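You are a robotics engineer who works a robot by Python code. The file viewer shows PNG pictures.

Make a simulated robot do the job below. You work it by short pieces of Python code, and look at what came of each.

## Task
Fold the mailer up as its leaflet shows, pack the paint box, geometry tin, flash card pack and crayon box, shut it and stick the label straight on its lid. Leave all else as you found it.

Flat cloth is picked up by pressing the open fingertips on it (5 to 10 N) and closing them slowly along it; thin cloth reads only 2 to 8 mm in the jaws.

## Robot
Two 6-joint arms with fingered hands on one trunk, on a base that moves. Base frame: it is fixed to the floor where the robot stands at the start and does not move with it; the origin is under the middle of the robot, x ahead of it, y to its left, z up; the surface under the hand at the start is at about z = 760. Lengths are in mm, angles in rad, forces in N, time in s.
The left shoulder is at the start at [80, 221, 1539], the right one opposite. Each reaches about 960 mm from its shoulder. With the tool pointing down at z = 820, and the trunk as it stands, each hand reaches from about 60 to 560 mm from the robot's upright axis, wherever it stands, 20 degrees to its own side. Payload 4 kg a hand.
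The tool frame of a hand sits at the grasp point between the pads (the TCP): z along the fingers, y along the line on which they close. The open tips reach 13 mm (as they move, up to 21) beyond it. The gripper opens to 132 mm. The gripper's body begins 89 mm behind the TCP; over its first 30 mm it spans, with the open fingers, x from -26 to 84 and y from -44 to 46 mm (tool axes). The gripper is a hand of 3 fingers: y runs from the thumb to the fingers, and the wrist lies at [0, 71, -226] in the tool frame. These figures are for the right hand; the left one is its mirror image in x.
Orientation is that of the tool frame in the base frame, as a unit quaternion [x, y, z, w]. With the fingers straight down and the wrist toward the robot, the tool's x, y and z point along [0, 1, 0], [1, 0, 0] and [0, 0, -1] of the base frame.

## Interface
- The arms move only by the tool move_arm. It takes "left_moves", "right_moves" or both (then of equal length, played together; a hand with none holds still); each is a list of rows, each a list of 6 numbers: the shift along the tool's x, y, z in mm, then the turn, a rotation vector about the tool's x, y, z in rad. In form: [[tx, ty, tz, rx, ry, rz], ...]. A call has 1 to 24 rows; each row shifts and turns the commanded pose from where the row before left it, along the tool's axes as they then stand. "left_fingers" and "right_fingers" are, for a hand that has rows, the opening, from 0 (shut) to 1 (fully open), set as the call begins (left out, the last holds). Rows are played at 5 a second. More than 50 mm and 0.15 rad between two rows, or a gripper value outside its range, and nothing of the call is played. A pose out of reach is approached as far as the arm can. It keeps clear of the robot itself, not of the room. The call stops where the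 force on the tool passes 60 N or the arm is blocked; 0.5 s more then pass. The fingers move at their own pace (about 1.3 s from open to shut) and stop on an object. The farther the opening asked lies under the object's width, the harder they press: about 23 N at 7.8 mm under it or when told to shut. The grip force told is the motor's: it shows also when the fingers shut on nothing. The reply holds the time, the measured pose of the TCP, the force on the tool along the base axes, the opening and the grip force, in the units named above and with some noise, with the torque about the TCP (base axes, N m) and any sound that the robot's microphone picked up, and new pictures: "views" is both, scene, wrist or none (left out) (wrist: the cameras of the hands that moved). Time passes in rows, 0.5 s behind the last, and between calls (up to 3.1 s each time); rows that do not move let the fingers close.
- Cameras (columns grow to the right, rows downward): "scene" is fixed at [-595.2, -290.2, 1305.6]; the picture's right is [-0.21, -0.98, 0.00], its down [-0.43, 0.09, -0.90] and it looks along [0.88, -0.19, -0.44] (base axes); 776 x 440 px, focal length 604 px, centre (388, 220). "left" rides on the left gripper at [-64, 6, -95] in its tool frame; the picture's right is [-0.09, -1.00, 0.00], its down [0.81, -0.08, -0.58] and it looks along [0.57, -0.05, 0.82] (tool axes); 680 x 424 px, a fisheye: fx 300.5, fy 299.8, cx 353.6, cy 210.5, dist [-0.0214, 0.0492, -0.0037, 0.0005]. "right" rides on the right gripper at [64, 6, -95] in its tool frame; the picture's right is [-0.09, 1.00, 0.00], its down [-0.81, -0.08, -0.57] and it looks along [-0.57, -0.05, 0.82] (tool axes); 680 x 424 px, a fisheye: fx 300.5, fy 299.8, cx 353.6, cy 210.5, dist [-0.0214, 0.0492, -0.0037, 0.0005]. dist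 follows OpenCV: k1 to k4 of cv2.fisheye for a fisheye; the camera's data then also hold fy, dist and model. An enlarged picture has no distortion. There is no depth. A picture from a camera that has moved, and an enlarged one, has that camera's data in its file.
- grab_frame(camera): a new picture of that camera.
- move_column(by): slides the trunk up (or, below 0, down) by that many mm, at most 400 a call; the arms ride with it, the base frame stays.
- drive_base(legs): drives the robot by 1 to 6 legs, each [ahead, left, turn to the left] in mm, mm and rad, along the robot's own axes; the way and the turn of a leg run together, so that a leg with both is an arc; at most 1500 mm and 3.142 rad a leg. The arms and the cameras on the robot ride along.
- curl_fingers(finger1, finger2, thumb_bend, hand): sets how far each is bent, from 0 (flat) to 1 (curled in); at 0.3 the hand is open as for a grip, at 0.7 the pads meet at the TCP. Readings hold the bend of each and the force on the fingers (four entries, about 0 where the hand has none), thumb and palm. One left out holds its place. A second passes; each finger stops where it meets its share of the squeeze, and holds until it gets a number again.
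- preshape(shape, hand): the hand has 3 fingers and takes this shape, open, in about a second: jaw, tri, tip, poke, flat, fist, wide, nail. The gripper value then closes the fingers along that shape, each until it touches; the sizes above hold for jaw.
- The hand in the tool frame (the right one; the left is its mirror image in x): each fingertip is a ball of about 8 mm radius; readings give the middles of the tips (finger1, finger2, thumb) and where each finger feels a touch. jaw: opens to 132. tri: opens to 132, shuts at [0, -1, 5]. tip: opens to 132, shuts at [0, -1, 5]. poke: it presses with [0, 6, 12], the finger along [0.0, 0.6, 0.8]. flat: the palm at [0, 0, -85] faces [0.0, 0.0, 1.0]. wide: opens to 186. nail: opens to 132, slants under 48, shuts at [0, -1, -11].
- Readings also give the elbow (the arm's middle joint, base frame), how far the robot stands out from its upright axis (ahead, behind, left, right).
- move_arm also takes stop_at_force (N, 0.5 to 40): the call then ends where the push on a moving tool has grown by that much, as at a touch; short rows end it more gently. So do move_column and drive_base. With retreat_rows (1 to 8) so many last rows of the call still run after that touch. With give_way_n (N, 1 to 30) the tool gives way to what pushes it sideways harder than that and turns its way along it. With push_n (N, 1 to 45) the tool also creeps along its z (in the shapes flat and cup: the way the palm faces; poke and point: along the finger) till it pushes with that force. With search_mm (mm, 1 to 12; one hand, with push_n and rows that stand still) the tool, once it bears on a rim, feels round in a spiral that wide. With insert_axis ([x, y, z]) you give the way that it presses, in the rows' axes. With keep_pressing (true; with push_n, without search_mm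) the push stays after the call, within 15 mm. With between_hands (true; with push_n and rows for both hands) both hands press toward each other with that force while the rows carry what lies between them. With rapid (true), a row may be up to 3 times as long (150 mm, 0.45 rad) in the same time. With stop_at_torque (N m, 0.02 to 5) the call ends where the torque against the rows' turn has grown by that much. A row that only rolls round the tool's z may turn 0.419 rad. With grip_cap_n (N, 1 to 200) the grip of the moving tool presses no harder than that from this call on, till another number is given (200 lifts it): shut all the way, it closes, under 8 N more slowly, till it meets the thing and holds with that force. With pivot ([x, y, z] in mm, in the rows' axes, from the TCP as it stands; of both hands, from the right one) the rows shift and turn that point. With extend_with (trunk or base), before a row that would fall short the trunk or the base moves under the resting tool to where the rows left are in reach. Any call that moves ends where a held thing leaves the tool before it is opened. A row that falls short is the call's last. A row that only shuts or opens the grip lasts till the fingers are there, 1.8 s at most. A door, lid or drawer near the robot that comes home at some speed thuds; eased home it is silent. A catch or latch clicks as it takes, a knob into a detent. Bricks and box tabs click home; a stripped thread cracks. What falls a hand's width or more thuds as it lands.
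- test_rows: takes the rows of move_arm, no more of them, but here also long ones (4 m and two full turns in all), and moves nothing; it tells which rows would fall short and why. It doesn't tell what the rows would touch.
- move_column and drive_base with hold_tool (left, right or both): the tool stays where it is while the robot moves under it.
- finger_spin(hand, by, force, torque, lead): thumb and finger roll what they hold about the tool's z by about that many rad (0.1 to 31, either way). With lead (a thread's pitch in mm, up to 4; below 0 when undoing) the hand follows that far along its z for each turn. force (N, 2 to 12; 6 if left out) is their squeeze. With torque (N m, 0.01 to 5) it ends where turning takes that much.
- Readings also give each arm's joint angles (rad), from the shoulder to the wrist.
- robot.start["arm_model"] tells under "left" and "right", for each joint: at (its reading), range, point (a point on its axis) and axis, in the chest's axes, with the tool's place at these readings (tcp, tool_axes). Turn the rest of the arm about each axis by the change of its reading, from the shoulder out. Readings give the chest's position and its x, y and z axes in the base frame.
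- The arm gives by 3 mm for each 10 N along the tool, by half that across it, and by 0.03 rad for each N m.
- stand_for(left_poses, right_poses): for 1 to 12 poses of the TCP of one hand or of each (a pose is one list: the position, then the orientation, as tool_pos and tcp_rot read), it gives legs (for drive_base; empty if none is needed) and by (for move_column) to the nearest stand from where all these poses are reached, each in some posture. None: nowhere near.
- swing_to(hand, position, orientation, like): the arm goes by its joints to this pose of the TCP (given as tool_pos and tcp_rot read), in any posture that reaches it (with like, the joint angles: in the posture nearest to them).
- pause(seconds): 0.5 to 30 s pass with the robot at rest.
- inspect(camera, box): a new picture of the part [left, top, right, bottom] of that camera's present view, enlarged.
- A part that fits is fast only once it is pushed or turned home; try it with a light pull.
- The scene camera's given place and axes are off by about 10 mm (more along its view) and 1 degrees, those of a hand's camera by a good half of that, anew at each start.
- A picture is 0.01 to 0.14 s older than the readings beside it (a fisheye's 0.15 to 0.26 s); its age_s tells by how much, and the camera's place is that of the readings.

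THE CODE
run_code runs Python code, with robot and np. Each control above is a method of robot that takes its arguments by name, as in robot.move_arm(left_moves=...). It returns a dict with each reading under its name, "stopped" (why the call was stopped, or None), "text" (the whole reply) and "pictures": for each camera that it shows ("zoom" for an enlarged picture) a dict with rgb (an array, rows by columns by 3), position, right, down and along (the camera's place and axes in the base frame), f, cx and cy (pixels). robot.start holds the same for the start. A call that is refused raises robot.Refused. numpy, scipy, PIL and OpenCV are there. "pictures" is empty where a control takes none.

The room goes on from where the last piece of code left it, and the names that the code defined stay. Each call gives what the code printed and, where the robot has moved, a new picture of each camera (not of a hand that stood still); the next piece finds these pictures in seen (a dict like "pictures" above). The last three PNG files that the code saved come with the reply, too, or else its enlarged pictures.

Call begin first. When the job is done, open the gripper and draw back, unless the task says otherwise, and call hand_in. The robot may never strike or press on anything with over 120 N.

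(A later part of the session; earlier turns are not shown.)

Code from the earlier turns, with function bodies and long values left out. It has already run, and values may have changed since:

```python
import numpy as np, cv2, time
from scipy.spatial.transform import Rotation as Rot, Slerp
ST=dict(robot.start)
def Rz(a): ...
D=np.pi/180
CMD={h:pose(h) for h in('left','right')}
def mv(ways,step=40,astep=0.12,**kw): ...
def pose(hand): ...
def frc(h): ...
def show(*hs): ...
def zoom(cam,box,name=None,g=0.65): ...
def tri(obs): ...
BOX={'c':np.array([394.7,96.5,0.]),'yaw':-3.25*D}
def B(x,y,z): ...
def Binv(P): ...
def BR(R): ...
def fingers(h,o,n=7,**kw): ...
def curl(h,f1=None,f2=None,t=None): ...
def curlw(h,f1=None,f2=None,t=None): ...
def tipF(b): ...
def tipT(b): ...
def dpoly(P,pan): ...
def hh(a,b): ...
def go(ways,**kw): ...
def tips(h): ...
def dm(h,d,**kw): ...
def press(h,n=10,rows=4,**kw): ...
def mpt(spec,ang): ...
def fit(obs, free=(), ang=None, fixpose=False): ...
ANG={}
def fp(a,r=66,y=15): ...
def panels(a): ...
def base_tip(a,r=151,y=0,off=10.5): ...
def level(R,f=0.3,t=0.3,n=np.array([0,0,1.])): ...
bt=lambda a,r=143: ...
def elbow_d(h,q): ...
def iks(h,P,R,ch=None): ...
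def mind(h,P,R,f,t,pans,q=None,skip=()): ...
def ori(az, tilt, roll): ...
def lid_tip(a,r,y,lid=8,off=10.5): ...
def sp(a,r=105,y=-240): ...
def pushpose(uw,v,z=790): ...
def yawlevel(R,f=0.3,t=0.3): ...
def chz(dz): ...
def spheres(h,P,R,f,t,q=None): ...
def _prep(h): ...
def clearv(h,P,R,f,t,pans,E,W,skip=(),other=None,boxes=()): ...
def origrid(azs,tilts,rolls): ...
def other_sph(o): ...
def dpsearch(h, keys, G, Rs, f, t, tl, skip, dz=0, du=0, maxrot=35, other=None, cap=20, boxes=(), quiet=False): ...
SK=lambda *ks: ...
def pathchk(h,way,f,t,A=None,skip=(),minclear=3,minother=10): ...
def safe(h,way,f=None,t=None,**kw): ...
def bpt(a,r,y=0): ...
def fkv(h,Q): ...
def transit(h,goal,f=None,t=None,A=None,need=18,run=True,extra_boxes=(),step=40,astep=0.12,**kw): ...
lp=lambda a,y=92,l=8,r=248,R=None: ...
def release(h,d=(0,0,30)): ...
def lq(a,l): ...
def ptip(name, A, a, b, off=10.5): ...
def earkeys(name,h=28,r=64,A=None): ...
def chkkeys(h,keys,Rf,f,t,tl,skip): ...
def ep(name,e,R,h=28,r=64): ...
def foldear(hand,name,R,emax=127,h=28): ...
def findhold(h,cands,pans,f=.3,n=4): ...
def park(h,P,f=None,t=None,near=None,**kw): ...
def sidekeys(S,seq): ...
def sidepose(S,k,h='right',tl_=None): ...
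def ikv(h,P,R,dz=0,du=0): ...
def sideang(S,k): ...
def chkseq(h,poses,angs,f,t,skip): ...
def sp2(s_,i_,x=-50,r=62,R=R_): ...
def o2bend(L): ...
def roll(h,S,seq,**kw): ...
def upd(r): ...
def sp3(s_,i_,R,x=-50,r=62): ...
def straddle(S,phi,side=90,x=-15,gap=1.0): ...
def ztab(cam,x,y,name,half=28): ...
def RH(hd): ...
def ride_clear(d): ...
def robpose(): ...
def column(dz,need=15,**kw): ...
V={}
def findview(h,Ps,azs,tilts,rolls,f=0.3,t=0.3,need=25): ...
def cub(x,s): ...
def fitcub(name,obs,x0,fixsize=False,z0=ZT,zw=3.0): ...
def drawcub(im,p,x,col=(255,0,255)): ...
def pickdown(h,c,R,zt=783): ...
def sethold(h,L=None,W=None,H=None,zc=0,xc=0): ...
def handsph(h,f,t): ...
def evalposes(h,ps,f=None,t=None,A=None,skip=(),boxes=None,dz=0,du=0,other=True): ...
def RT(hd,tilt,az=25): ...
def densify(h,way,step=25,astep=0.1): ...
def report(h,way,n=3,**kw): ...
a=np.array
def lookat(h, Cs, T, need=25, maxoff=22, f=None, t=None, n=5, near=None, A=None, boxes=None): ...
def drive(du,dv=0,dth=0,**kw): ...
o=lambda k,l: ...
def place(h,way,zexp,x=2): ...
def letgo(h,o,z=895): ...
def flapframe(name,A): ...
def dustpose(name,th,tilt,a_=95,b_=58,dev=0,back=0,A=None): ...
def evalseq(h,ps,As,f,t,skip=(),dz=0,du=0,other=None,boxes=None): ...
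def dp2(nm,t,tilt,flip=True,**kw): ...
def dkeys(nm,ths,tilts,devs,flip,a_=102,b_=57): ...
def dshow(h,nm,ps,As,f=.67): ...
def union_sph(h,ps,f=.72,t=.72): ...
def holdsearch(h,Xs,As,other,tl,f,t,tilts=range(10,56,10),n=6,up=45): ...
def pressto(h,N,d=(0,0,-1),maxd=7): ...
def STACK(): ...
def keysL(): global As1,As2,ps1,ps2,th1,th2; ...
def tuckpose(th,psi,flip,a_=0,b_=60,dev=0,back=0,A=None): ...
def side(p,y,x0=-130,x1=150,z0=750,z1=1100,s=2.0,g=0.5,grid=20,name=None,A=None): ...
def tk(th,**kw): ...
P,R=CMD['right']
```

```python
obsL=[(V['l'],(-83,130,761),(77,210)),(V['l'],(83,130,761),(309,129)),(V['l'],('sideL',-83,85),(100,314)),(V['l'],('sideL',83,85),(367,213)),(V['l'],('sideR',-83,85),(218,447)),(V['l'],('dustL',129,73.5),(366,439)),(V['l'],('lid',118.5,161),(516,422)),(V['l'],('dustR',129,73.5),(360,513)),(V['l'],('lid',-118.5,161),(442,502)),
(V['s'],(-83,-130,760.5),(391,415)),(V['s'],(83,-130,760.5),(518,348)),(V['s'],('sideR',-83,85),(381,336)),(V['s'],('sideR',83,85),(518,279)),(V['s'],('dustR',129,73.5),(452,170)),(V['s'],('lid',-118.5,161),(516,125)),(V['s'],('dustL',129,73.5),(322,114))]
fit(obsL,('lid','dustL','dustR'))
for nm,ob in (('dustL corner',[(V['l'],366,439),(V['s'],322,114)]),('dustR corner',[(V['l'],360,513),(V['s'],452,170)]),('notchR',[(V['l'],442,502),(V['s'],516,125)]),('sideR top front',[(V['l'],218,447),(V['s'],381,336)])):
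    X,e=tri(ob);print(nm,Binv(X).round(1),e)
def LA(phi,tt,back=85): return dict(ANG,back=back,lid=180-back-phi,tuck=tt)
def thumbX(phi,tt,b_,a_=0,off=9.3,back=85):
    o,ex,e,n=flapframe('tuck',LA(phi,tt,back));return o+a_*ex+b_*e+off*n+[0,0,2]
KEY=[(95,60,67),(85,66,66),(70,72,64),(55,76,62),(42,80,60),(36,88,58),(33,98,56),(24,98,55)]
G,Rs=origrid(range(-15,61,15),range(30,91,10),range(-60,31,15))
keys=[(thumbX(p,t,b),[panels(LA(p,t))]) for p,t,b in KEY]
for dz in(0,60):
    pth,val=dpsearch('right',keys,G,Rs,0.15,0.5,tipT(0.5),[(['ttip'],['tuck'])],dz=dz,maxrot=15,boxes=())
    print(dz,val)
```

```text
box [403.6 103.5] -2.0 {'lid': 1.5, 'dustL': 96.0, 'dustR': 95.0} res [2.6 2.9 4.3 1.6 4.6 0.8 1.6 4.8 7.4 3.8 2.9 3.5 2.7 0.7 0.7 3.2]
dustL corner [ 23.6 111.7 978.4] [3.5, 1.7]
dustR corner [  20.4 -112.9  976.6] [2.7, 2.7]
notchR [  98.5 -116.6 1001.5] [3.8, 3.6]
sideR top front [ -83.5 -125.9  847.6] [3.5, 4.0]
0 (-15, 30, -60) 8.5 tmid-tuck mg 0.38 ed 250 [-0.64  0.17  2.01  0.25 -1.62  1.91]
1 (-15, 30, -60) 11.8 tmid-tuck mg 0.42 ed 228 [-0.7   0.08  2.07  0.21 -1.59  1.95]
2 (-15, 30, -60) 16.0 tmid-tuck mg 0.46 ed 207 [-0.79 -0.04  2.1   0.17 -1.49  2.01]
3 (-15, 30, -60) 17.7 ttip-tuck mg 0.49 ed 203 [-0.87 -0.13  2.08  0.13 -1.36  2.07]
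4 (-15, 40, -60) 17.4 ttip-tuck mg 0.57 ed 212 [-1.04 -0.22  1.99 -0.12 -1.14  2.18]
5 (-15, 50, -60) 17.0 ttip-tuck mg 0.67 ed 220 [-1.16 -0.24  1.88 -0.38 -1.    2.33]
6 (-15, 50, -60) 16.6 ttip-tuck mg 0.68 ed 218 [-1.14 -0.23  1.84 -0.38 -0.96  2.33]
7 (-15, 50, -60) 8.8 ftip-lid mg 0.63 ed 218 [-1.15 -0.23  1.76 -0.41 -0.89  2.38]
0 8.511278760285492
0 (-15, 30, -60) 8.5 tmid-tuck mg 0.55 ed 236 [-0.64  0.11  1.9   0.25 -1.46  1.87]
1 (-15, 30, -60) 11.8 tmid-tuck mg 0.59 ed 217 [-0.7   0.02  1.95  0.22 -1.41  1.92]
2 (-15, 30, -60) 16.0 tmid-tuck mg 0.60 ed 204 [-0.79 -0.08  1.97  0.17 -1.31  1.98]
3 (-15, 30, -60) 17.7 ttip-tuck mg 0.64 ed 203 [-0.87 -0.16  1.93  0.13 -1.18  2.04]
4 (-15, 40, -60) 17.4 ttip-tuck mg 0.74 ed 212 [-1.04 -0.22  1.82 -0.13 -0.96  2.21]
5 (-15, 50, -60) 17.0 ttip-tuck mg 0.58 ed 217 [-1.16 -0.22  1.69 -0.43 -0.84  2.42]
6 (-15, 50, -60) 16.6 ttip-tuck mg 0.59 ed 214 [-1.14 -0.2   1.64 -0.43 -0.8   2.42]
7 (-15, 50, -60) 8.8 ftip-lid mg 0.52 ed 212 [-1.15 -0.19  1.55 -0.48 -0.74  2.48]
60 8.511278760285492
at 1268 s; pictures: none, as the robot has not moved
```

```python
ANG['dustL']=95;ANG['dustR']=94.5
Af=LA(24,98);pn=panels(Af);Xf=thumbX(24,98,55);out=[]
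G,Rs=origrid(range(-30,46,15),range(30,71,10),range(-60,31,15))
for t in(0.35,0.45,0.55):
    P=Xf-Rs@tipT(t);q,mg,ed,E,W=ikv('right',P,Rs)
    for i in np.where((mg>0.15)&(ed>140))[0]:
        hitc=None
        for f in np.arange(0,0.72,0.02):
            n,c,r=handsph('right',round(f,2),t);n=a(n);cb=((P[i]+c@Rs[i].T)-BOX['c'])@Rz(BOX['yaw'])
            d=np.minimum(dpoly(cb,pn['lid']),dpoly(cb,pn['tuck']))-r;m=np.isin(n,['ftip','fmid','fprox'])
            if d[m].min()<0:
                j=np.where(m)[0][d[m].argmin()];o_,ex_,e_,_=pn['lid'];hitc=(round(f,2),n[j],round(159-(cb[j]-o_)@e_),round(cb[j][1]));break
        if hitc and hitc[1]=='ftip' and hitc[2]>14 and hitc[0]>0.12:
            c,w=clearv('right',P[i:i+1],Rs[i:i+1],hitc[0]-0.12,t,[pn],E[i:i+1],W[i:i+1],[(['ttip'],['tuck','front']),(['ftip'],['lid'])])
            out.append((G[i],t,hitc,round(c[0]),w[0],round(mg[i],2)))
out.sort(key=lambda o:-(o[3]+20*min(o[5],0.4)))
for o_ in out[:25]: print(o_)
```

```text
((0, 50, -45), 0.35, (np.float64(0.52), np.str_('ftip'), 17, -83), 16, 'ttip-tuck', np.float64(0.68))
((0, 50, -30), 0.35, (np.float64(0.66), np.str_('ftip'), 16, -50), 16, 'ttip-tuck', np.float64(0.7))
((15, 50, -45), 0.35, (np.float64(0.6), np.str_('ftip'), 30, -61), 16, 'tmid-tuck', np.float64(0.68))
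((15, 50, -30), 0.35, (np.float64(0.68), np.str_('ftip'), 25, -37), 16, 'tmid-tuck', np.float64(0.69))
((15, 60, -45), 0.35, (np.float64(0.6), np.str_('ftip'), 21, -63), 16, 'ttip-tuck', np.float64(0.69))
((-15, 40, -30), 0.45, (np.float64(0.48), np.str_('ftip'), 16, -71), 16, 'ttip-tuck', np.float64(0.64))
((-15, 40, -15), 0.45, (np.float64(0.56), np.str_('ftip'), 22, -47), 16, 'ttip-tuck', np.float64(0.46))
((0, 30, -30), 0.45, (np.float64(0.48), np.str_('ftip'), 43, -58), 16, 'tmid-tuck', np.float64(0.47))
((0, 40, -45), 0.45, (np.float64(0.38), np.str_('ftip'), 29, -87), 16, 'fmid-lid', np.float64(0.72))
((0, 40, -30), 0.45, (np.float64(0.52), np.str_('ftip'), 29, -55), 16, 'ttip-tuck', np.float64(0.61))
((0, 40, -15), 0.45, (np.float64(0.6), np.str_('ftip'), 29, -31), 16, 'ttip-tuck', np.float64(0.44))
((0, 50, -45), 0.45, (np.float64(0.42), np.str_('ftip'), 17, -83), 16, 'fmid-lid', np.float64(0.72))
((0, 50, -30), 0.45, (np.float64(0.56), np.str_('ftip'), 16, -51), 16, 'ttip-tuck', np.float64(0.74))
((0, 50, -15), 0.45, (np.float64(0.62), np.str_('ftip'), 17, -30), 16, 'ttip-tuck', np.float64(0.57))
((0, 50, 0), 0.45, (np.float64(0.66), np.str_('ftip'), 16, 12), 16, 'ttip-tuck', np.float64(0.41))
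((15, 30, -45), 0.45, (np.float64(0.4), np.str_('ftip'), 57, -67), 16, 'tmid-tuck', np.float64(0.53))
((15, 40, -45), 0.45, (np.float64(0.46), np.str_('ftip'), 42, -63), 16, 'ttip-tuck', np.float64(0.72))
((15, 40, -30), 0.45, (np.float64(0.56), np.str_('ftip'), 37, -36), 16, 'ttip-tuck', np.float64(0.55))
((15, 40, -15), 0.45, (np.float64(0.62), np.str_('ftip'), 33, -16), 16, 'ttip-tuck', np.float64(0.41))
((15, 50, -45), 0.45, (np.float64(0.5), np.str_('ftip'), 30, -61), 16, 'ttip-tuck', np.float64(0.7))
((15, 50, -30), 0.45, (np.float64(0.6), np.str_('ftip'), 25, -36), 16, 'ttip-tuck', np.float64(0.72))
((15, 50, -15), 0.45, (np.float64(0.64), np.str_('ftip'), 21, -18), 16, 'ttip-tuck', np.float64(0.58))
((30, 40, -45), 0.45, (np.float64(0.5), np.str_('ftip'), 51, -42), 16, 'ttip-tuck', np.float64(0.59))
((30, 40, -30), 0.45, (np.float64(0.58), np.str_('ftip'), 42, -19), 16, 'ttip-tuck', np.float64(0.47))
((30, 50, -45), 0.45, (np.float64(0.54), np.str_('ftip'), 40, -42), 16, 'ttip-tuck', np.float64(0.72))
at 1268 s; pictures: none, as the robot has not moved
```

```python
ORI=[(15,28,-50),(15,28,-50),(15,30,-48),(15,34,-44),(15,40,-40),(15,43,-37),(15,45,-35),(15,45,-35)]
KEY=[(93.5,60,67),(85,66,66),(70,72,64),(55,76,62),(42,80,60),(36,88,58),(33,98,56),(24,98,55)]
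def cpose(k,o,tl=None,**kw):
    R=ori(*o);return thumbX(*k,**kw)-R@(tipT(0.45) if tl is None else tl),R
psC=[cpose(k,o) for k,o in zip(KEY,ORI)];AsC=[LA(k[0],k[1]) for k in KEY]
q,mg,ed,c,w=evalseq('right',psC,AsC,0.2,0.45,[(['ttip'],['tuck'])],boxes=())
for i in range(8): print(KEY[i],psC[i][0].round(),q[i].round(2),'%.2f %d %.0f'%(mg[i],ed[i],c[i]),w[i])
U=union_sph('right',psC[4:],0.2,0.45)
out=[]
for az,tilt in[(0,0),(-90,10),(-90,20),(-90,30),(90,10),(0,8),(-60,15),(180,8)]:
  for hd in (90,-90,135,180,-135):
    for y0 in(0,30,60):
      for f in(0.3,0.45):
        R=BR(RT(hd,tilt,az));
        n,cc,rr=handsph('left',f,f);cl=(cc@R.T)@Rz(BOX['yaw']);n=a(n);m=np.isin(n,['ftip','ttip'])
        zt=805-cl[m,2].min();x=100+30
        pn=panels(LA(42,80))
        for it in range(6):
            cb=cl+[x,y0,zt];d=np.minimum(dpoly(cb,pn['back']),dpoly(cb,pn['lid']))-rr;x+=1-d.min()
        who=n[d.argmin()];yc=cb[d.argmin()].round()
        if who not in('ftip','ttip','fmid','tmid'): continue
        P=B(x,y0,zt);q,mg,ed,E,W=ikv('left',P[None],R[None])
        if mg[0]<0.1 or ed[0]<135: continue
        c,w=clearv('left',P[None],R[None],f,f,[panels(LA(42,80)),panels(LA(24,98))],E,W,[(['ftip','ttip','fmid','tmid','fprox','tprox'],['back','lid','sideL','earBL','dustL','stripL'])],U)
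        out.append((round(c[0]),w[0],(az,tilt,hd,y0,f),who,yc,round(mg[0],2),q[0].round(2)))
out.sort(key=lambda o:-o[0])
for o_ in out[:25]: print(*o_)
```

```text
(93.5, 60, 67) [ 487.   70. 1069.] [-0.5   0.29  1.87  0.54 -1.96  1.28] 0.05 292 10 tmid-tuck
(85, 66, 66) [ 455.   72. 1054.] [-0.54  0.21  1.94  0.53 -1.93  1.31] 0.07 267 13 tmid-tuck
(70, 72, 64) [ 409.   74. 1023.] [-0.62  0.07  2.02  0.47 -1.84  1.28] 0.16 230 17 tmid-tuck
(55, 76, 62) [376.  78. 987.] [-0.71 -0.05  2.04  0.39 -1.7   1.22] 0.30 207 18 ttip-tuck
(42, 80, 60) [356.  81. 951.] [-0.8  -0.16  2.01  0.29 -1.51  1.15] 0.49 201 17 ttip-tuck
(36, 88, 58) [354.  83. 930.] [-0.83 -0.18  1.96  0.24 -1.42  1.1 ] 0.58 202 17 ttip-tuck
(33, 98, 56) [360.  84. 918.] [-0.83 -0.18  1.91  0.21 -1.37  1.06] 0.63 203 17 ttip-tuck
(24, 98, 55) [356.  84. 893.] [-0.84 -0.19  1.85  0.21 -1.3   1.05] 0.71 203 9 ttip-front
17 fmid-back (0, 0, 135, 60, 0.3) fmid [ 99. 103. 824.] 0.86 [-0.04  0.29  1.12  0.58 -0.96  2.13]
17 fmid-back (0, 0, 135, 60, 0.45) fmid [101.  95. 842.] 0.87 [-0.04  0.27  1.15  0.58 -0.97  2.13]
17 fmid-back (-90, 10, 90, 0, 0.3) fmid [101.  71. 840.] 0.55 [-0.04  0.3   1.09  0.88 -1.46  1.44]
17 fmid-lid (-90, 10, 90, 0, 0.45) fmid [101.  68. 846.] 0.56 [-0.04  0.31  1.07  0.88 -1.45  1.43]
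17 fmid-back (-90, 10, 90, 30, 0.3) fmid [101. 101. 840.] 0.5 [ 0.02  0.31  1.09  0.87 -1.5   1.4 ]
17 fmid-lid (-90, 10, 90, 30, 0.45) fmid [101.  98. 846.] 0.51 [ 0.02  0.31  1.07  0.87 -1.49  1.39]
17 fmid-back (-90, 10, 135, 30, 0.3) fmid [100.  75. 827.] 0.89 [-0.02  0.29  1.11  0.78 -0.99  2.08]
17 fmid-back (-90, 10, 135, 30, 0.45) fmid [101.  70. 843.] 0.89 [-0.02  0.27  1.13  0.78 -0.99  2.08]
17 fmid-inL (-90, 10, 135, 60, 0.3) fmid [100. 105. 827.] 0.93 [ 0.04  0.3   1.1   0.8  -1.03  2.03]
17 fmid-back (-90, 10, 135, 60, 0.45) fmid [101. 100. 843.] 0.93 [ 0.04  0.28  1.12  0.8  -1.03  2.03]
17 fmid-back (-90, 20, 90, 0, 0.3) fmid [101.  73. 840.] 0.48 [ 0.03  0.32  1.04  1.04 -1.52  1.35]
17 fmid-back (-90, 20, 90, 0, 0.45) fmid [101.  72. 842.] 0.5 [ 0.03  0.33  1.    1.04 -1.51  1.33]
17 fmid-back (-90, 20, 90, 30, 0.3) fmid [101. 103. 840.] 0.43 [ 0.09  0.33  1.02  1.03 -1.57  1.32]
17 fmid-back (-90, 20, 90, 30, 0.45) fmid [101. 102. 842.] 0.45 [ 0.09  0.34  0.98  1.03 -1.56  1.29]
17 fmid-back (-90, 20, 135, 0, 0.3) fmid [100.  45. 829.] 0.9 [-0.01  0.3   1.07  0.98 -1.    2.02]
17 fmid-back (-90, 20, 135, 0, 0.45) fmid [101.  44. 843.] 0.9 [-0.01  0.29  1.08  0.99 -1.    2.01]
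17 fmid-back (-90, 20, 135, 30, 0.3) fmid [100.  75. 829.] 0.95 [ 0.06  0.31  1.06  0.99 -1.05  1.98]
17 fmid-back (-90, 20, 135, 30, 0.45) fmid [101.  74. 843.] 0.95 [ 0.06  0.29  1.07  1.   -1.05  1.97]
17 fmid-back (-90, 30, 90, 0, 0.3) fmid [101.  74. 847.] 0.41 [ 0.1   0.35  0.94  1.2  -1.6   1.26]
17 fmid-lid (-90, 30, 90, 30, 0.3) fmid [101. 104. 847.] 0.36 [ 0.16  0.37  0.91  1.18 -1.65  1.23]
17 fmid-back (-90, 30, 135, 0, 0.3) fmid [100.  44. 830.] 0.93 [ 0.06  0.33  0.99  1.19 -1.07  1.92]
17 fmid-back (-90, 30, 135, 0, 0.45) fmid [101.  47. 841.] 0.94 [ 0.06  0.32  0.98  1.2  -1.07  1.9 ]
17 fmid-back (-90, 30, 135, 30, 0.3) fmid [100.  74. 830.] 0.88 [ 0.12  0.34  0.97  1.19 -1.13  1.89]
17 fmid-back (-90, 30, 135, 30, 0.45) fmid [101.  77. 841.] 0.89 [ 0.12  0.33  0.96  1.2  -1.12  1.86]
17 fmid-inL (-90, 30, 135, 60, 0.3) fmid [100. 104. 830.] 0.83 [ 0.18  0.36  0.93  1.19 -1.18  1.85]
at 1268 s; pictures: none, as the robot has not moved
```

```python
P,R=CMD['right'];safe('right',[(P-R[:,2]*25,R)])
column(40)
curlw('right',0.2,0.2,0.45);print(ST['right_fingertips']);TL=a(ST['right_fingertips'][2])
psC=[cpose(k,o,TL) for k,o in zip(KEY,ORI)]
pre=cpose(KEY[0],ORI[0],TL,off=30)
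transit('right',pre,need=20)
go({'left':[(CMD['left'][0]+[0,0,-40],CMD['left'][1])]})
V['l']=zoom('left',[190,30,510,330],None,g=0.5)
side(V['l'],116,name='a2.png',A=ANG);
```

```text
right OK clear (37.9, 'ftip', 'tuck', '1/2') other (35, 'wrist', 'arm') elbow 201 margin 0.65 err 0 ok
{'left': (65, 'wrist-WALL'), 'right': (48, 'ftip-tuck')}
chest [ -33.     4.6 1514. ] None
[[12.0, 84.1, 0.0], [-12.3, 84.5, -1.1], [0.1, -49.9, 4.1]]
right transit rows 39 legs 2 min clear 23
at 1284 s; pictures: scene, right, a2.png
```

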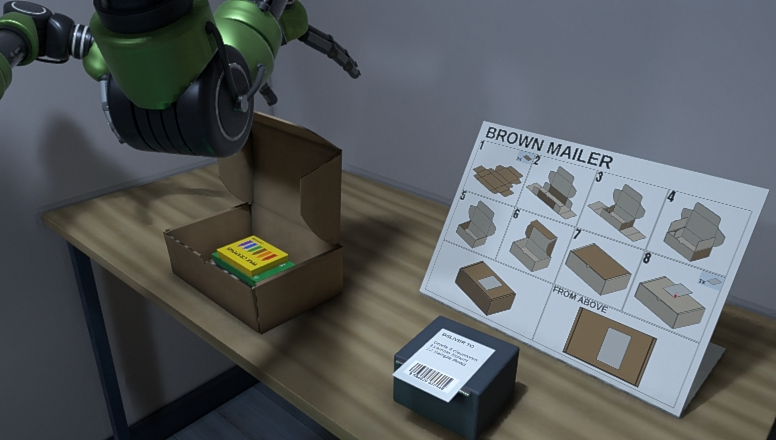

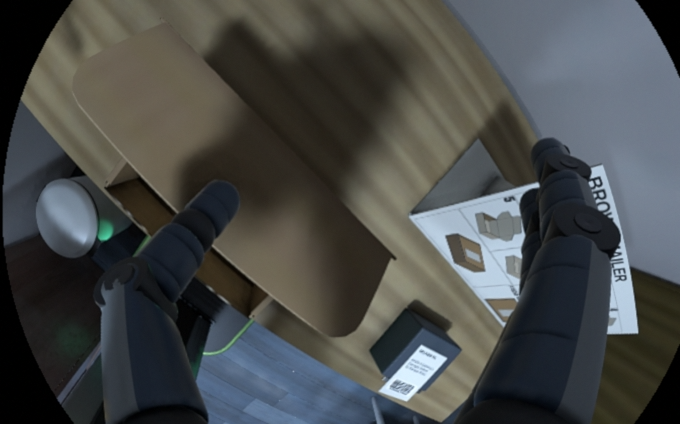

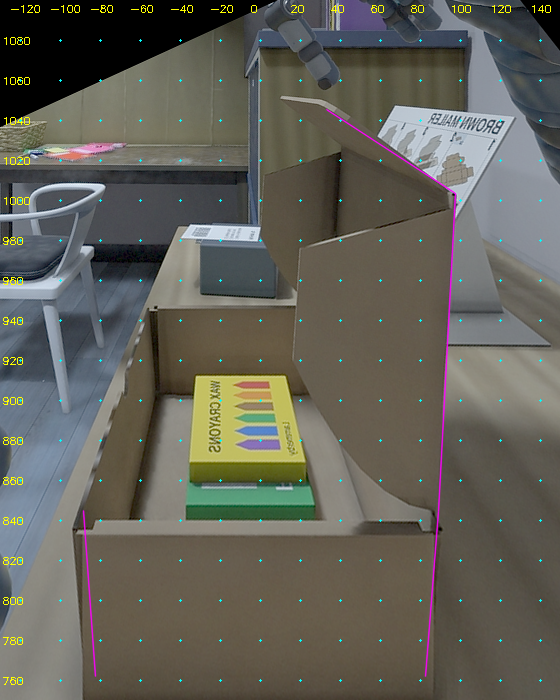

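```python
def seg(i,n=4,tl=None):
    out=[]
    for s in np.linspace(0,1,n+1)[1:]:
        k=a(KEY[i-1])*(1-s)+a(KEY[i])*s;o_=a(ORI[i-1])*(1-s)+a(ORI[i])*s;out.append(cpose(k,o_,TL))
    return out
def look(A,nm='a2.png'):
    V['l']=zoom('left',[190,30,510,330],None,g=0.5);side(V['l'],116,name=nm,A=A)
go({'right':[psC[0]]},step=5)
for i in(1,2):
    r=mv({'right':seg(i)},step=5,astep=0.04,tol=12,stop_at_force=6);show('right')
look(AsC[2])
V['s']=zoom('scene',[150,120,370,350],'a1.png',g=0.55)
```

```text
right P [ 454.6   71.4 1053.8] z [ 0.45  0.1  -0.88] y [ 0.72 -0.62  0.3 ] F [-0.4 -1.1  1.1] open 121.1 grip 0.1 ff [0.1, 0.0, 0.1, 0.0, 1.0, 0.1] q [-0.55  0.16  1.89  0.51 -1.84  1.26]
right P [ 410.4   74.6 1022.9] z [ 0.49  0.11 -0.86] y [ 0.73 -0.59  0.34] F [ 0.3 -0.3  2.3] open 114.2 grip 1.5 ff [0.1, 0.1, 0.0, 0.0, 2.0, 0.0] q [-0.63  0.03  1.96  0.46 -1.74  1.24]
at 1293 s; pictures: scene, right, a2.png, a1.png
```

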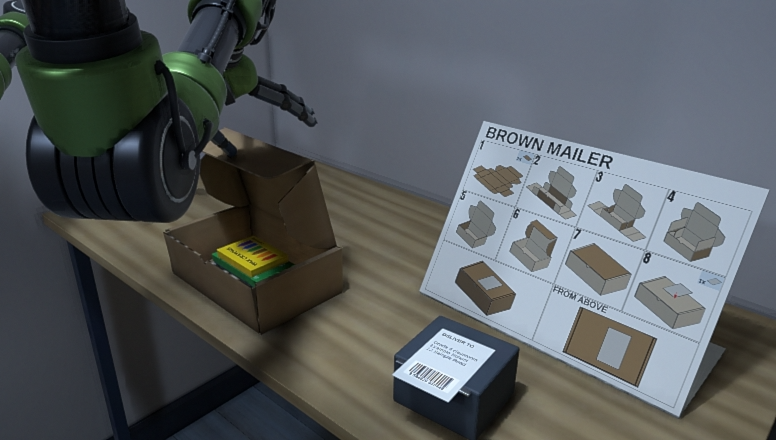

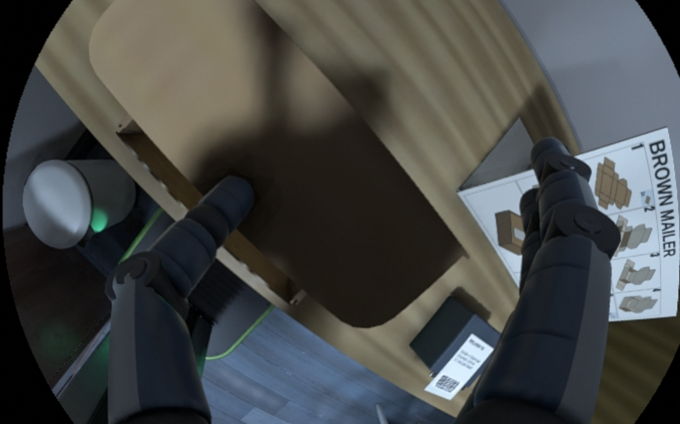

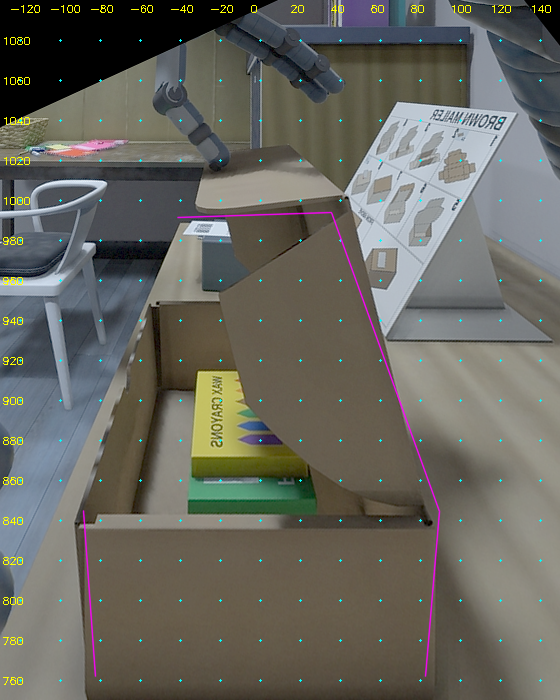

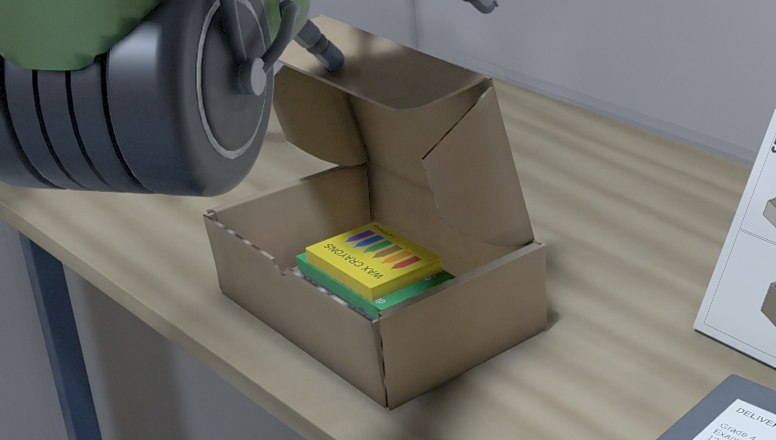

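```python
print(ST['right_fingertips'][2],Binv(tips('right')[2]).round(1),Binv(thumbX(*KEY[2])).round(1))
r=mv({'right':seg(3)},step=5,astep=0.04,tol=12,stop_at_force=6);show('right')
print(ST['right_fingertips'][2],Binv(tips('right')[2]).round(1),Binv(thumbX(*KEY[3])).round(1))
look(LA(58,80,90))
V['s']=zoom('scene',[150,120,370,350],'a1.png',g=0.55)
```

```text
[-0.1, -44.1, 6.1] [ -22.3   -2.8 1002.7] [ -28.9   -0.  1003.2]
right P [374.6  77.2 986.5] z [ 0.54  0.13 -0.83] y [ 0.74 -0.54  0.4 ] F [-0.1  0.1  1.4] open 114.2 grip 1.3 ff [0.0, 0.0, 0.0, 0.1, 2.2, 0.0] q [-0.72 -0.08  1.96  0.38 -1.6   1.19]
[-0.1, -44.1, 6.1] [-58.1  -3.6 963.7] [-62.7  -0.  963.4]
at 1296 s; pictures: scene, right, a2.png, a1.png
```

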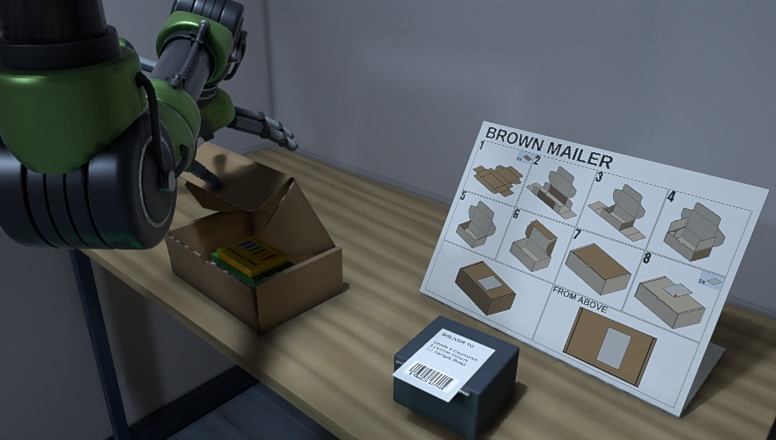

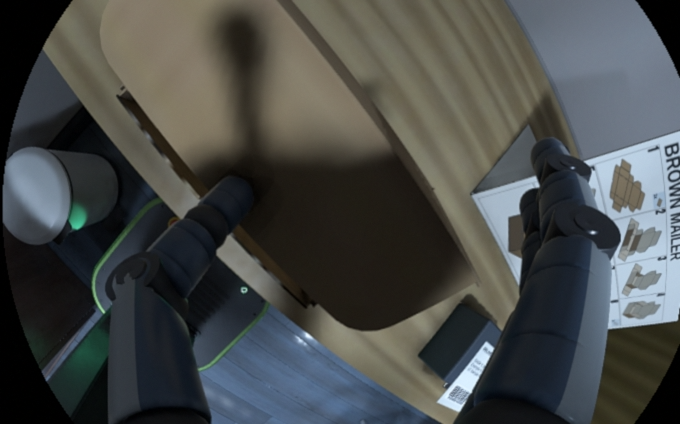

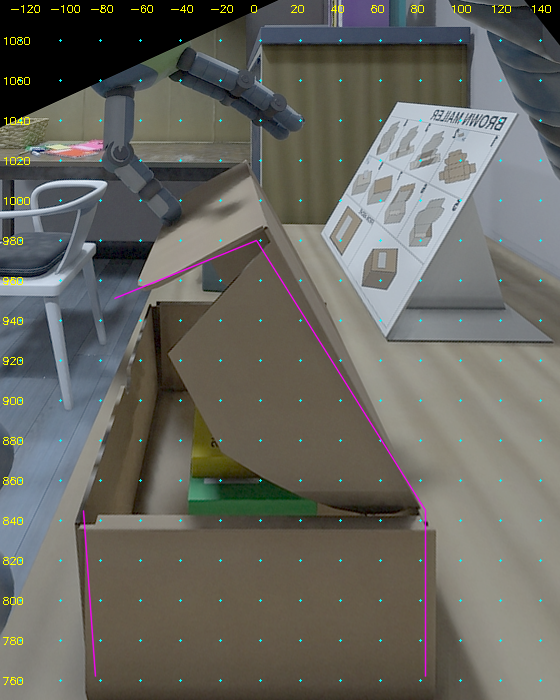

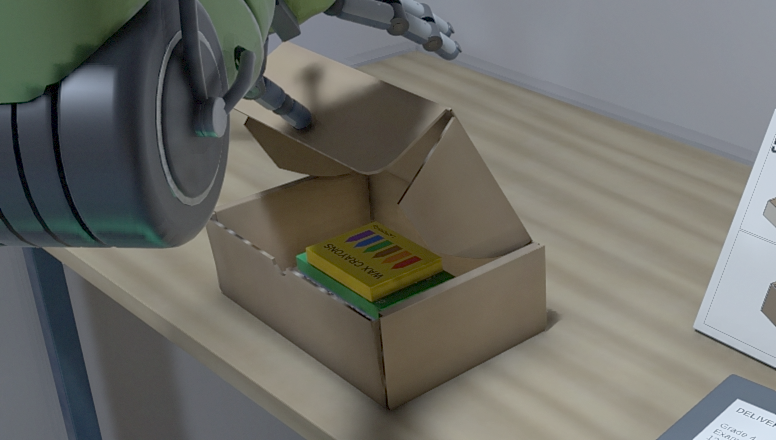

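```python
r=mv({'right':seg(4)},step=5,astep=0.04,tol=12,stop_at_force=5);show('right')
print(ST['right_fingertips'][2],Binv(tips('right')[2]).round(1),Binv(thumbX(*KEY[4])).round(1))
look(LA(47,84,90))
V['s']=zoom('scene',[150,150,370,350],'a1.png',g=0.55)
```

```text
right P [355.7  79.9 950.9] z [ 0.63  0.15 -0.76] y [ 0.72 -0.5   0.49] F [-0.7 -0.4  2.1] open 114.6 grip 1.4 ff [0.0, 0.0, 0.1, 0.0, 2.2, 0.0] q [-0.81 -0.17  1.92  0.29 -1.4   1.13]
[0.8, -45.3, 6.0] [-76.2  -2.1 924.4] [-81.4  -0.  923.5]
at 1298 s; pictures: scene, right, a2.png, a1.png
```

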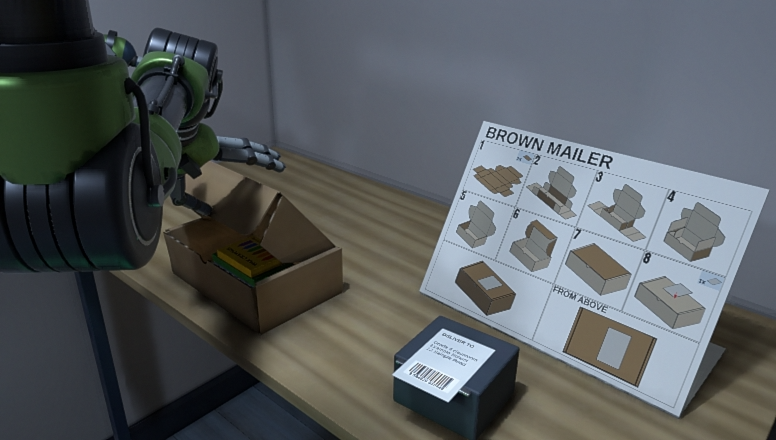

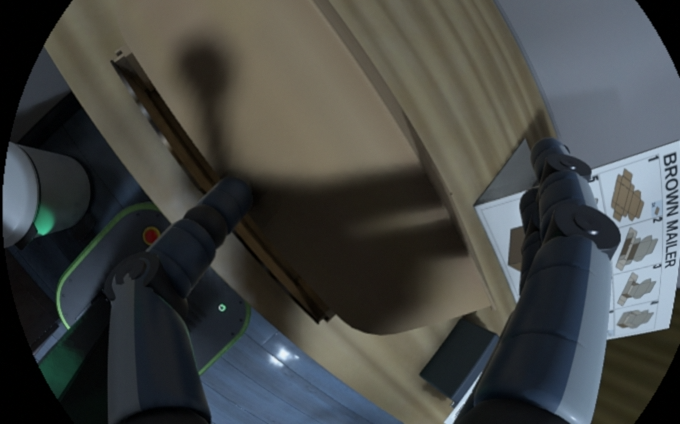

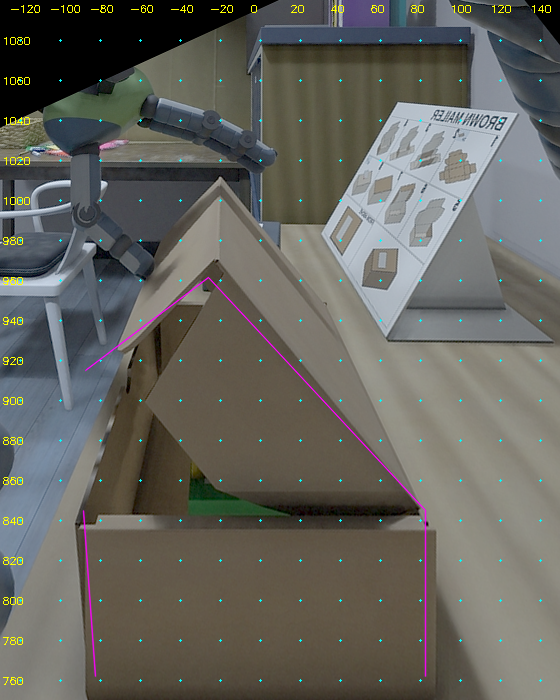

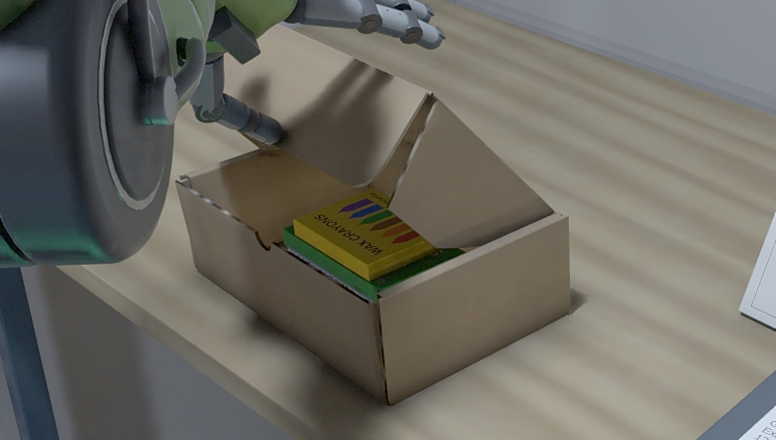

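```python
def fingerland(P,R,phi,hinge=(82,845),L=162,t=0.47):
    e=a([-np.cos(phi*D),0,np.sin(phi*D)]);n=a([np.sin(phi*D),0,np.cos(phi*D)]);o_=a([hinge[0],0,hinge[1]])
    for f in np.arange(0.1,0.72,0.05):
        s=''
        for x in(12,-12):
            X=Binv(P+R@(tipF(f)+[x,0,0]))-o_;s+=' | back %.0f y %.0f gap %.0f'%(L-X@e,X[1],X@n-9)
        print('%.2f'%f,s)
fingerland(*pose('right'),49)
V['r']=zoom('right',[100,60,400,330],'a1.png',g=0.5)
```

```text
0.10  | back -1 y -60 gap 51 | back 2 y -81 gap 39
0.15  | back 2 y -57 gap 47 | back 5 y -78 gap 35
0.20  | back 4 y -54 gap 42 | back 7 y -75 gap 31
0.25  | back 7 y -52 gap 38 | back 10 y -72 gap 26
0.30  | back 9 y -49 gap 34 | back 12 y -70 gap 22
0.35  | back 8 y -45 gap 27 | back 11 y -66 gap 15
0.40  | back 7 y -41 gap 20 | back 10 y -62 gap 8
0.45  | back 6 y -38 gap 13 | back 9 y -58 gap 1
0.50  | back 5 y -34 gap 5 | back 9 y -54 gap -6
0.55  | back 4 y -30 gap -2 | back 8 y -50 gap -14
0.60  | back 4 y -26 gap -9 | back 7 y -47 gap -21
0.65  | back 2 y -21 gap -18 | back 5 y -42 gap -29
0.70  | back 1 y -17 gap -26 | back 4 y -38 gap -38
at 1298 s; pictures: a1.png
```

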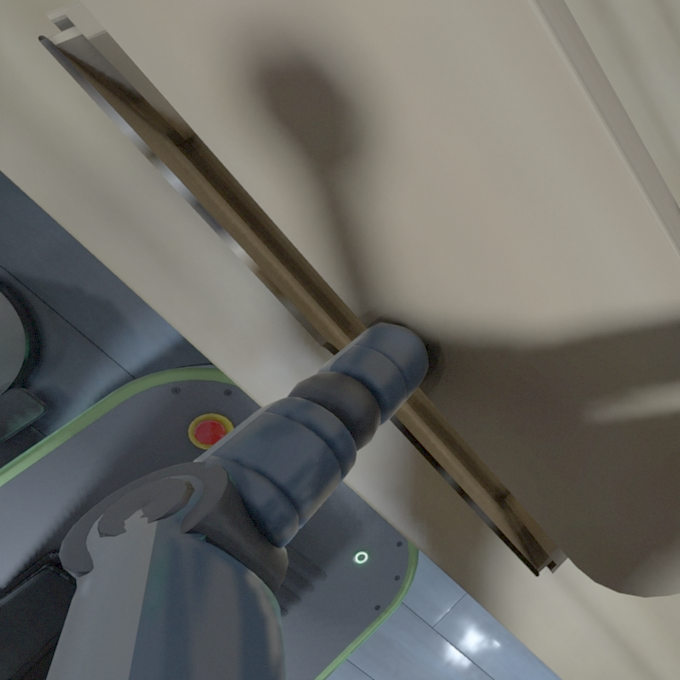

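```python
def ballpose(rho,al,o_,y=0):
    R=ori(*o_);X=B(82-rho*np.cos(al*D),y,845+rho*np.sin(al*D));return X-R@a(ST['right_fingertips'][2]),R
def ballnow():
    X=Binv(tips('right')[2]);print('ball',X.round(1),'rho %.1f al %.1f'%(np.hypot(X[0]-82,X[2]-845),np.degrees(np.arctan2(X[2]-845,82-X[0]))),'F',frc('right').round(1),ST['right_finger forces'],ST['right_bend'])
ballnow()
way=[ballpose(175,23,(15,36,-39),-1),ballpose(173.5,19.5,(15,32,-38),-1)]
print(evalposes('right',way,0.2,0.47,A=LA(42,94,90),skip=[(['ttip'],['tuck'])],boxes=()))
r=mv({'right':way},step=3,astep=0.03,tol=12,stop_at_force=5);ballnow()
look(LA(42,94,90))
fingerland(*pose('right'),42)
```

```text
ball [-76.2  -2.1 924.4] rho 177.1 al 26.6 F [-0.7 -0.4  2.1] [0.0, 0.0, 0.1, 0.0, 2.2, 0.0] [0.2, 0.2, 0.43]
(array([[-0.778, -0.129,  1.857,  0.328, -1.466,  1.107],
       [-0.76 , -0.091,  1.802,  0.361, -1.521,  1.096]]), array([0.541, 0.486]), array([202.179, 203.965]), array([19.699, 15.261]), array(['ttip-tuck', 'ttip-tuck'], dtype=object))
ball [-81.7  -1.5 903.5] rho 173.9 al 19.7 F [-0.7  0.6  2.2] [0.0, 0.0, 0.1, 0.1, 2.0, 0.0] [0.2, 0.2, 0.43]
0.10  | back 33 y -52 gap 51 | back 33 y -74 gap 41
0.15  | back 34 y -50 gap 46 | back 34 y -71 gap 36
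0.20  | back 35 y -47 gap 41 | back 35 y -69 gap 31
0.25  | back 37 y -45 gap 36 | back 37 y -66 gap 26
0.30  | back 38 y -42 gap 31 | back 38 y -64 gap 21
0.35  | back 36 y -39 gap 25 | back 35 y -60 gap 14
0.40  | back 33 y -35 gap 18 | back 33 y -57 gap 7
0.45  | back 30 y -32 gap 11 | back 30 y -54 gap 0
0.50  | back 28 y -29 gap 4 | back 28 y -50 gap -7
0.55  | back 25 y -25 gap -3 | back 25 y -46 gap -14
0.60  | back 23 y -21 gap -10 | back 22 y -43 gap -21
0.65  | back 19 y -17 gap -18 | back 19 y -39 gap -29
0.70  | back 16 y -13 gap -26 | back 16 y -35 gap -37
at 1301 s; pictures: scene, right, a2.png
```

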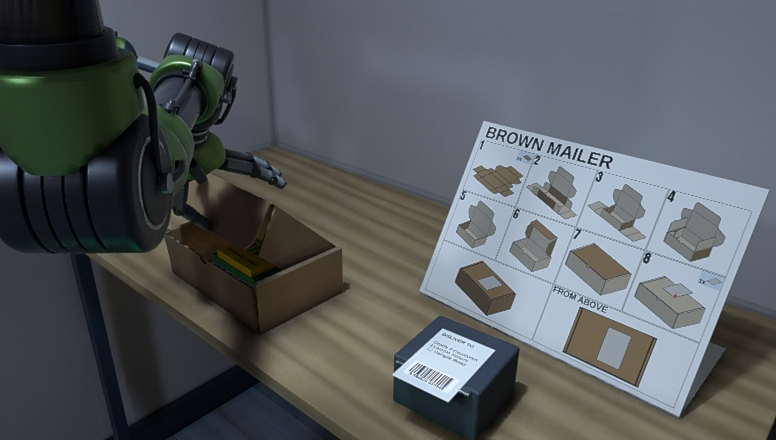

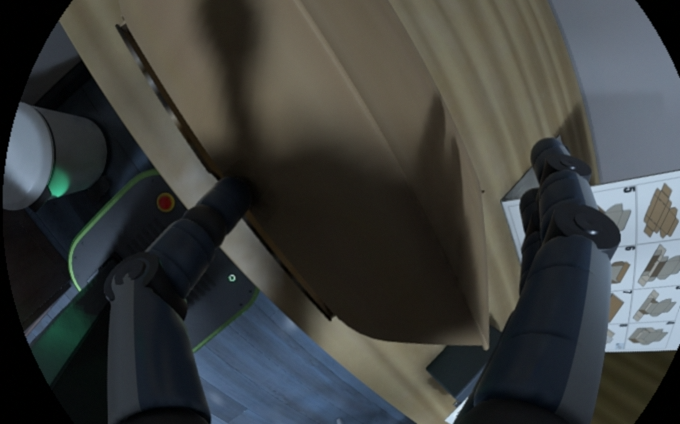

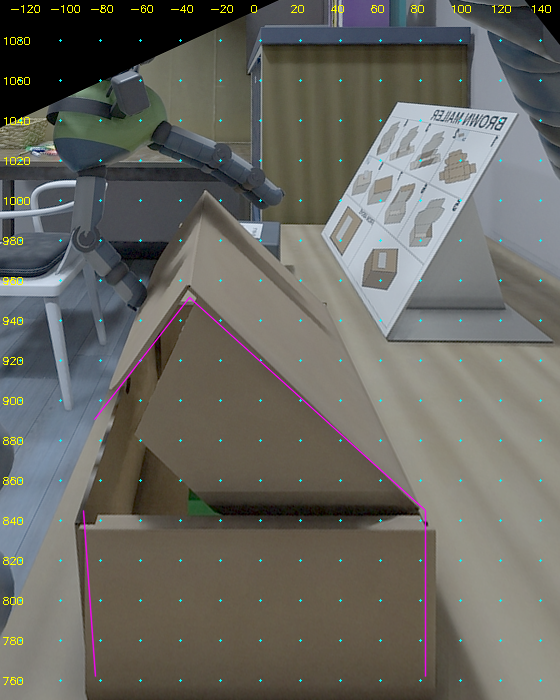

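```python
curl('right',f1=0.50,f2=0.43);ballnow();print(Binv(tips('right')[0]).round(1),Binv(tips('right')[1]).round(1))
curl('right',f1=0.57,f2=0.50);ballnow();print(Binv(tips('right')[0]).round(1),Binv(tips('right')[1]).round(1))
look(LA(40,94,90))
V['r']=zoom('right',[100,60,400,330],'a1.png',g=0.5)
```

```text
ball [-81.8  -1.3 903.5] rho 174.0 al 19.7 F [-1.2  0.1  1.6] [0.0, 0.0, 0.1, 0.0, 1.9, 0.0] [0.41, 0.38, 0.43]
[  2.4 -32.7 946.2] [ -0.4 -58.  943.9]
ball [-83.9  -1.3 901.7] rho 175.3 al 18.9 F [ 0.1 -0.4  0.5] [0.0, 2.4, 0.1, 0.0, 1.7, 0.0] [0.56, 0.52, 0.42]
[-17.4 -24.1 938.1] [-19.4 -48.5 933.4]
at 1304 s; pictures: scene, right, a2.png, a1.png
```

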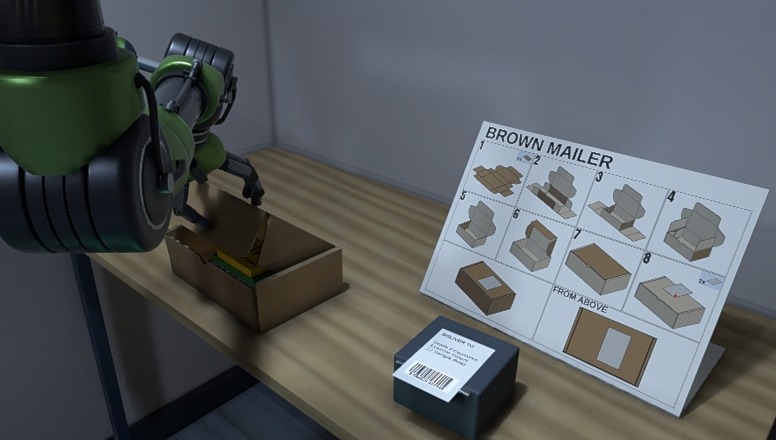

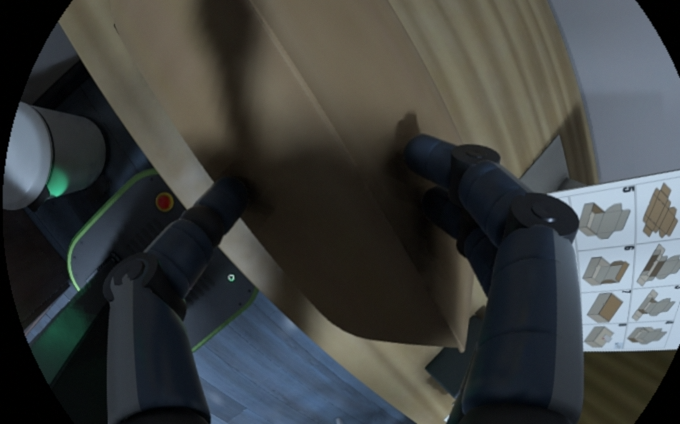

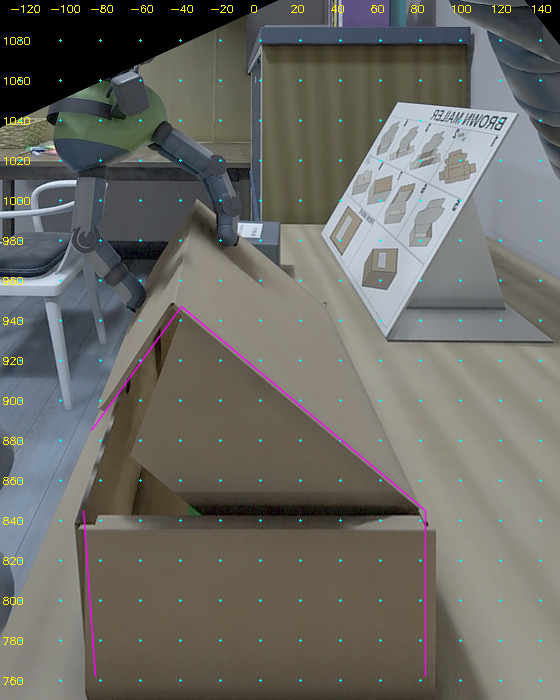

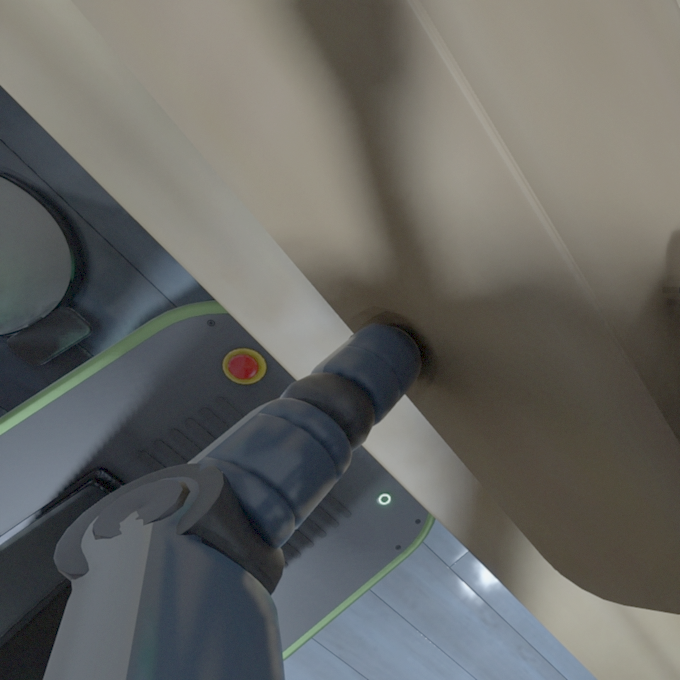

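```python
def swing(h,dphi,dr,n=6,hinge=(82,845),al=15):
    P0,R0=CMD[h];H=B(hinge[0],0,hinge[1]);ay=Rz(BOX['yaw'])@a([0,1.,0]);out=[]
    X=Binv(tips(h)[2]);rad=Rz(BOX['yaw'])@a([X[0]-hinge[0],0,X[2]-hinge[1]]);rad/=np.linalg.norm(rad)
    for s in np.linspace(0,1,n+1)[1:]:
        Q=Rot.from_rotvec(-ay*dphi*D*s).as_matrix();out.append((H+Q@(P0+rad*dr*s-H),Q@R0))
    return out
way=swing('right',8.5,-6.5)
print(way[-1][0],way[-1][1][:,2],evalposes('right',way[-1:],0.5,0.45,A=LA(30,100,90),skip=[(['ttip','ftip'],['tuck','lid'])],boxes=()))
r=mv({'right':way},step=3,astep=0.03,tol=12,stop_at_force=5);ballnow()
V['l']=zoom('left',[190,80,400,280],None,g=0.5);side(V['l'],113,x0=-120,x1=110,z0=800,z1=980,s=3.4,grid=10,name='a2.png',A=LA(30.5,100,90))
V['s']=zoom('scene',[150,190,320,340],'a1.png',g=0.55)
```

```text
[350.211  83.612 905.318] [ 0.636  0.116 -0.763] (array([[-0.841, -0.155,  1.77 ,  0.242, -1.314,  1.106]]), array([0.693]), array([202.798]), array([18.]), array(['fmid-lid'], dtype=object))
ball [-83.1   0.4 875.5] rho 167.9 al 10.5 F [-2.8  0.   2.2] [0.1, 2.0, 0.1, 0.1, 2.2, 0.0] [0.56, 0.54, 0.42]
at 1307 s; pictures: scene, right, a2.png, a1.png
```

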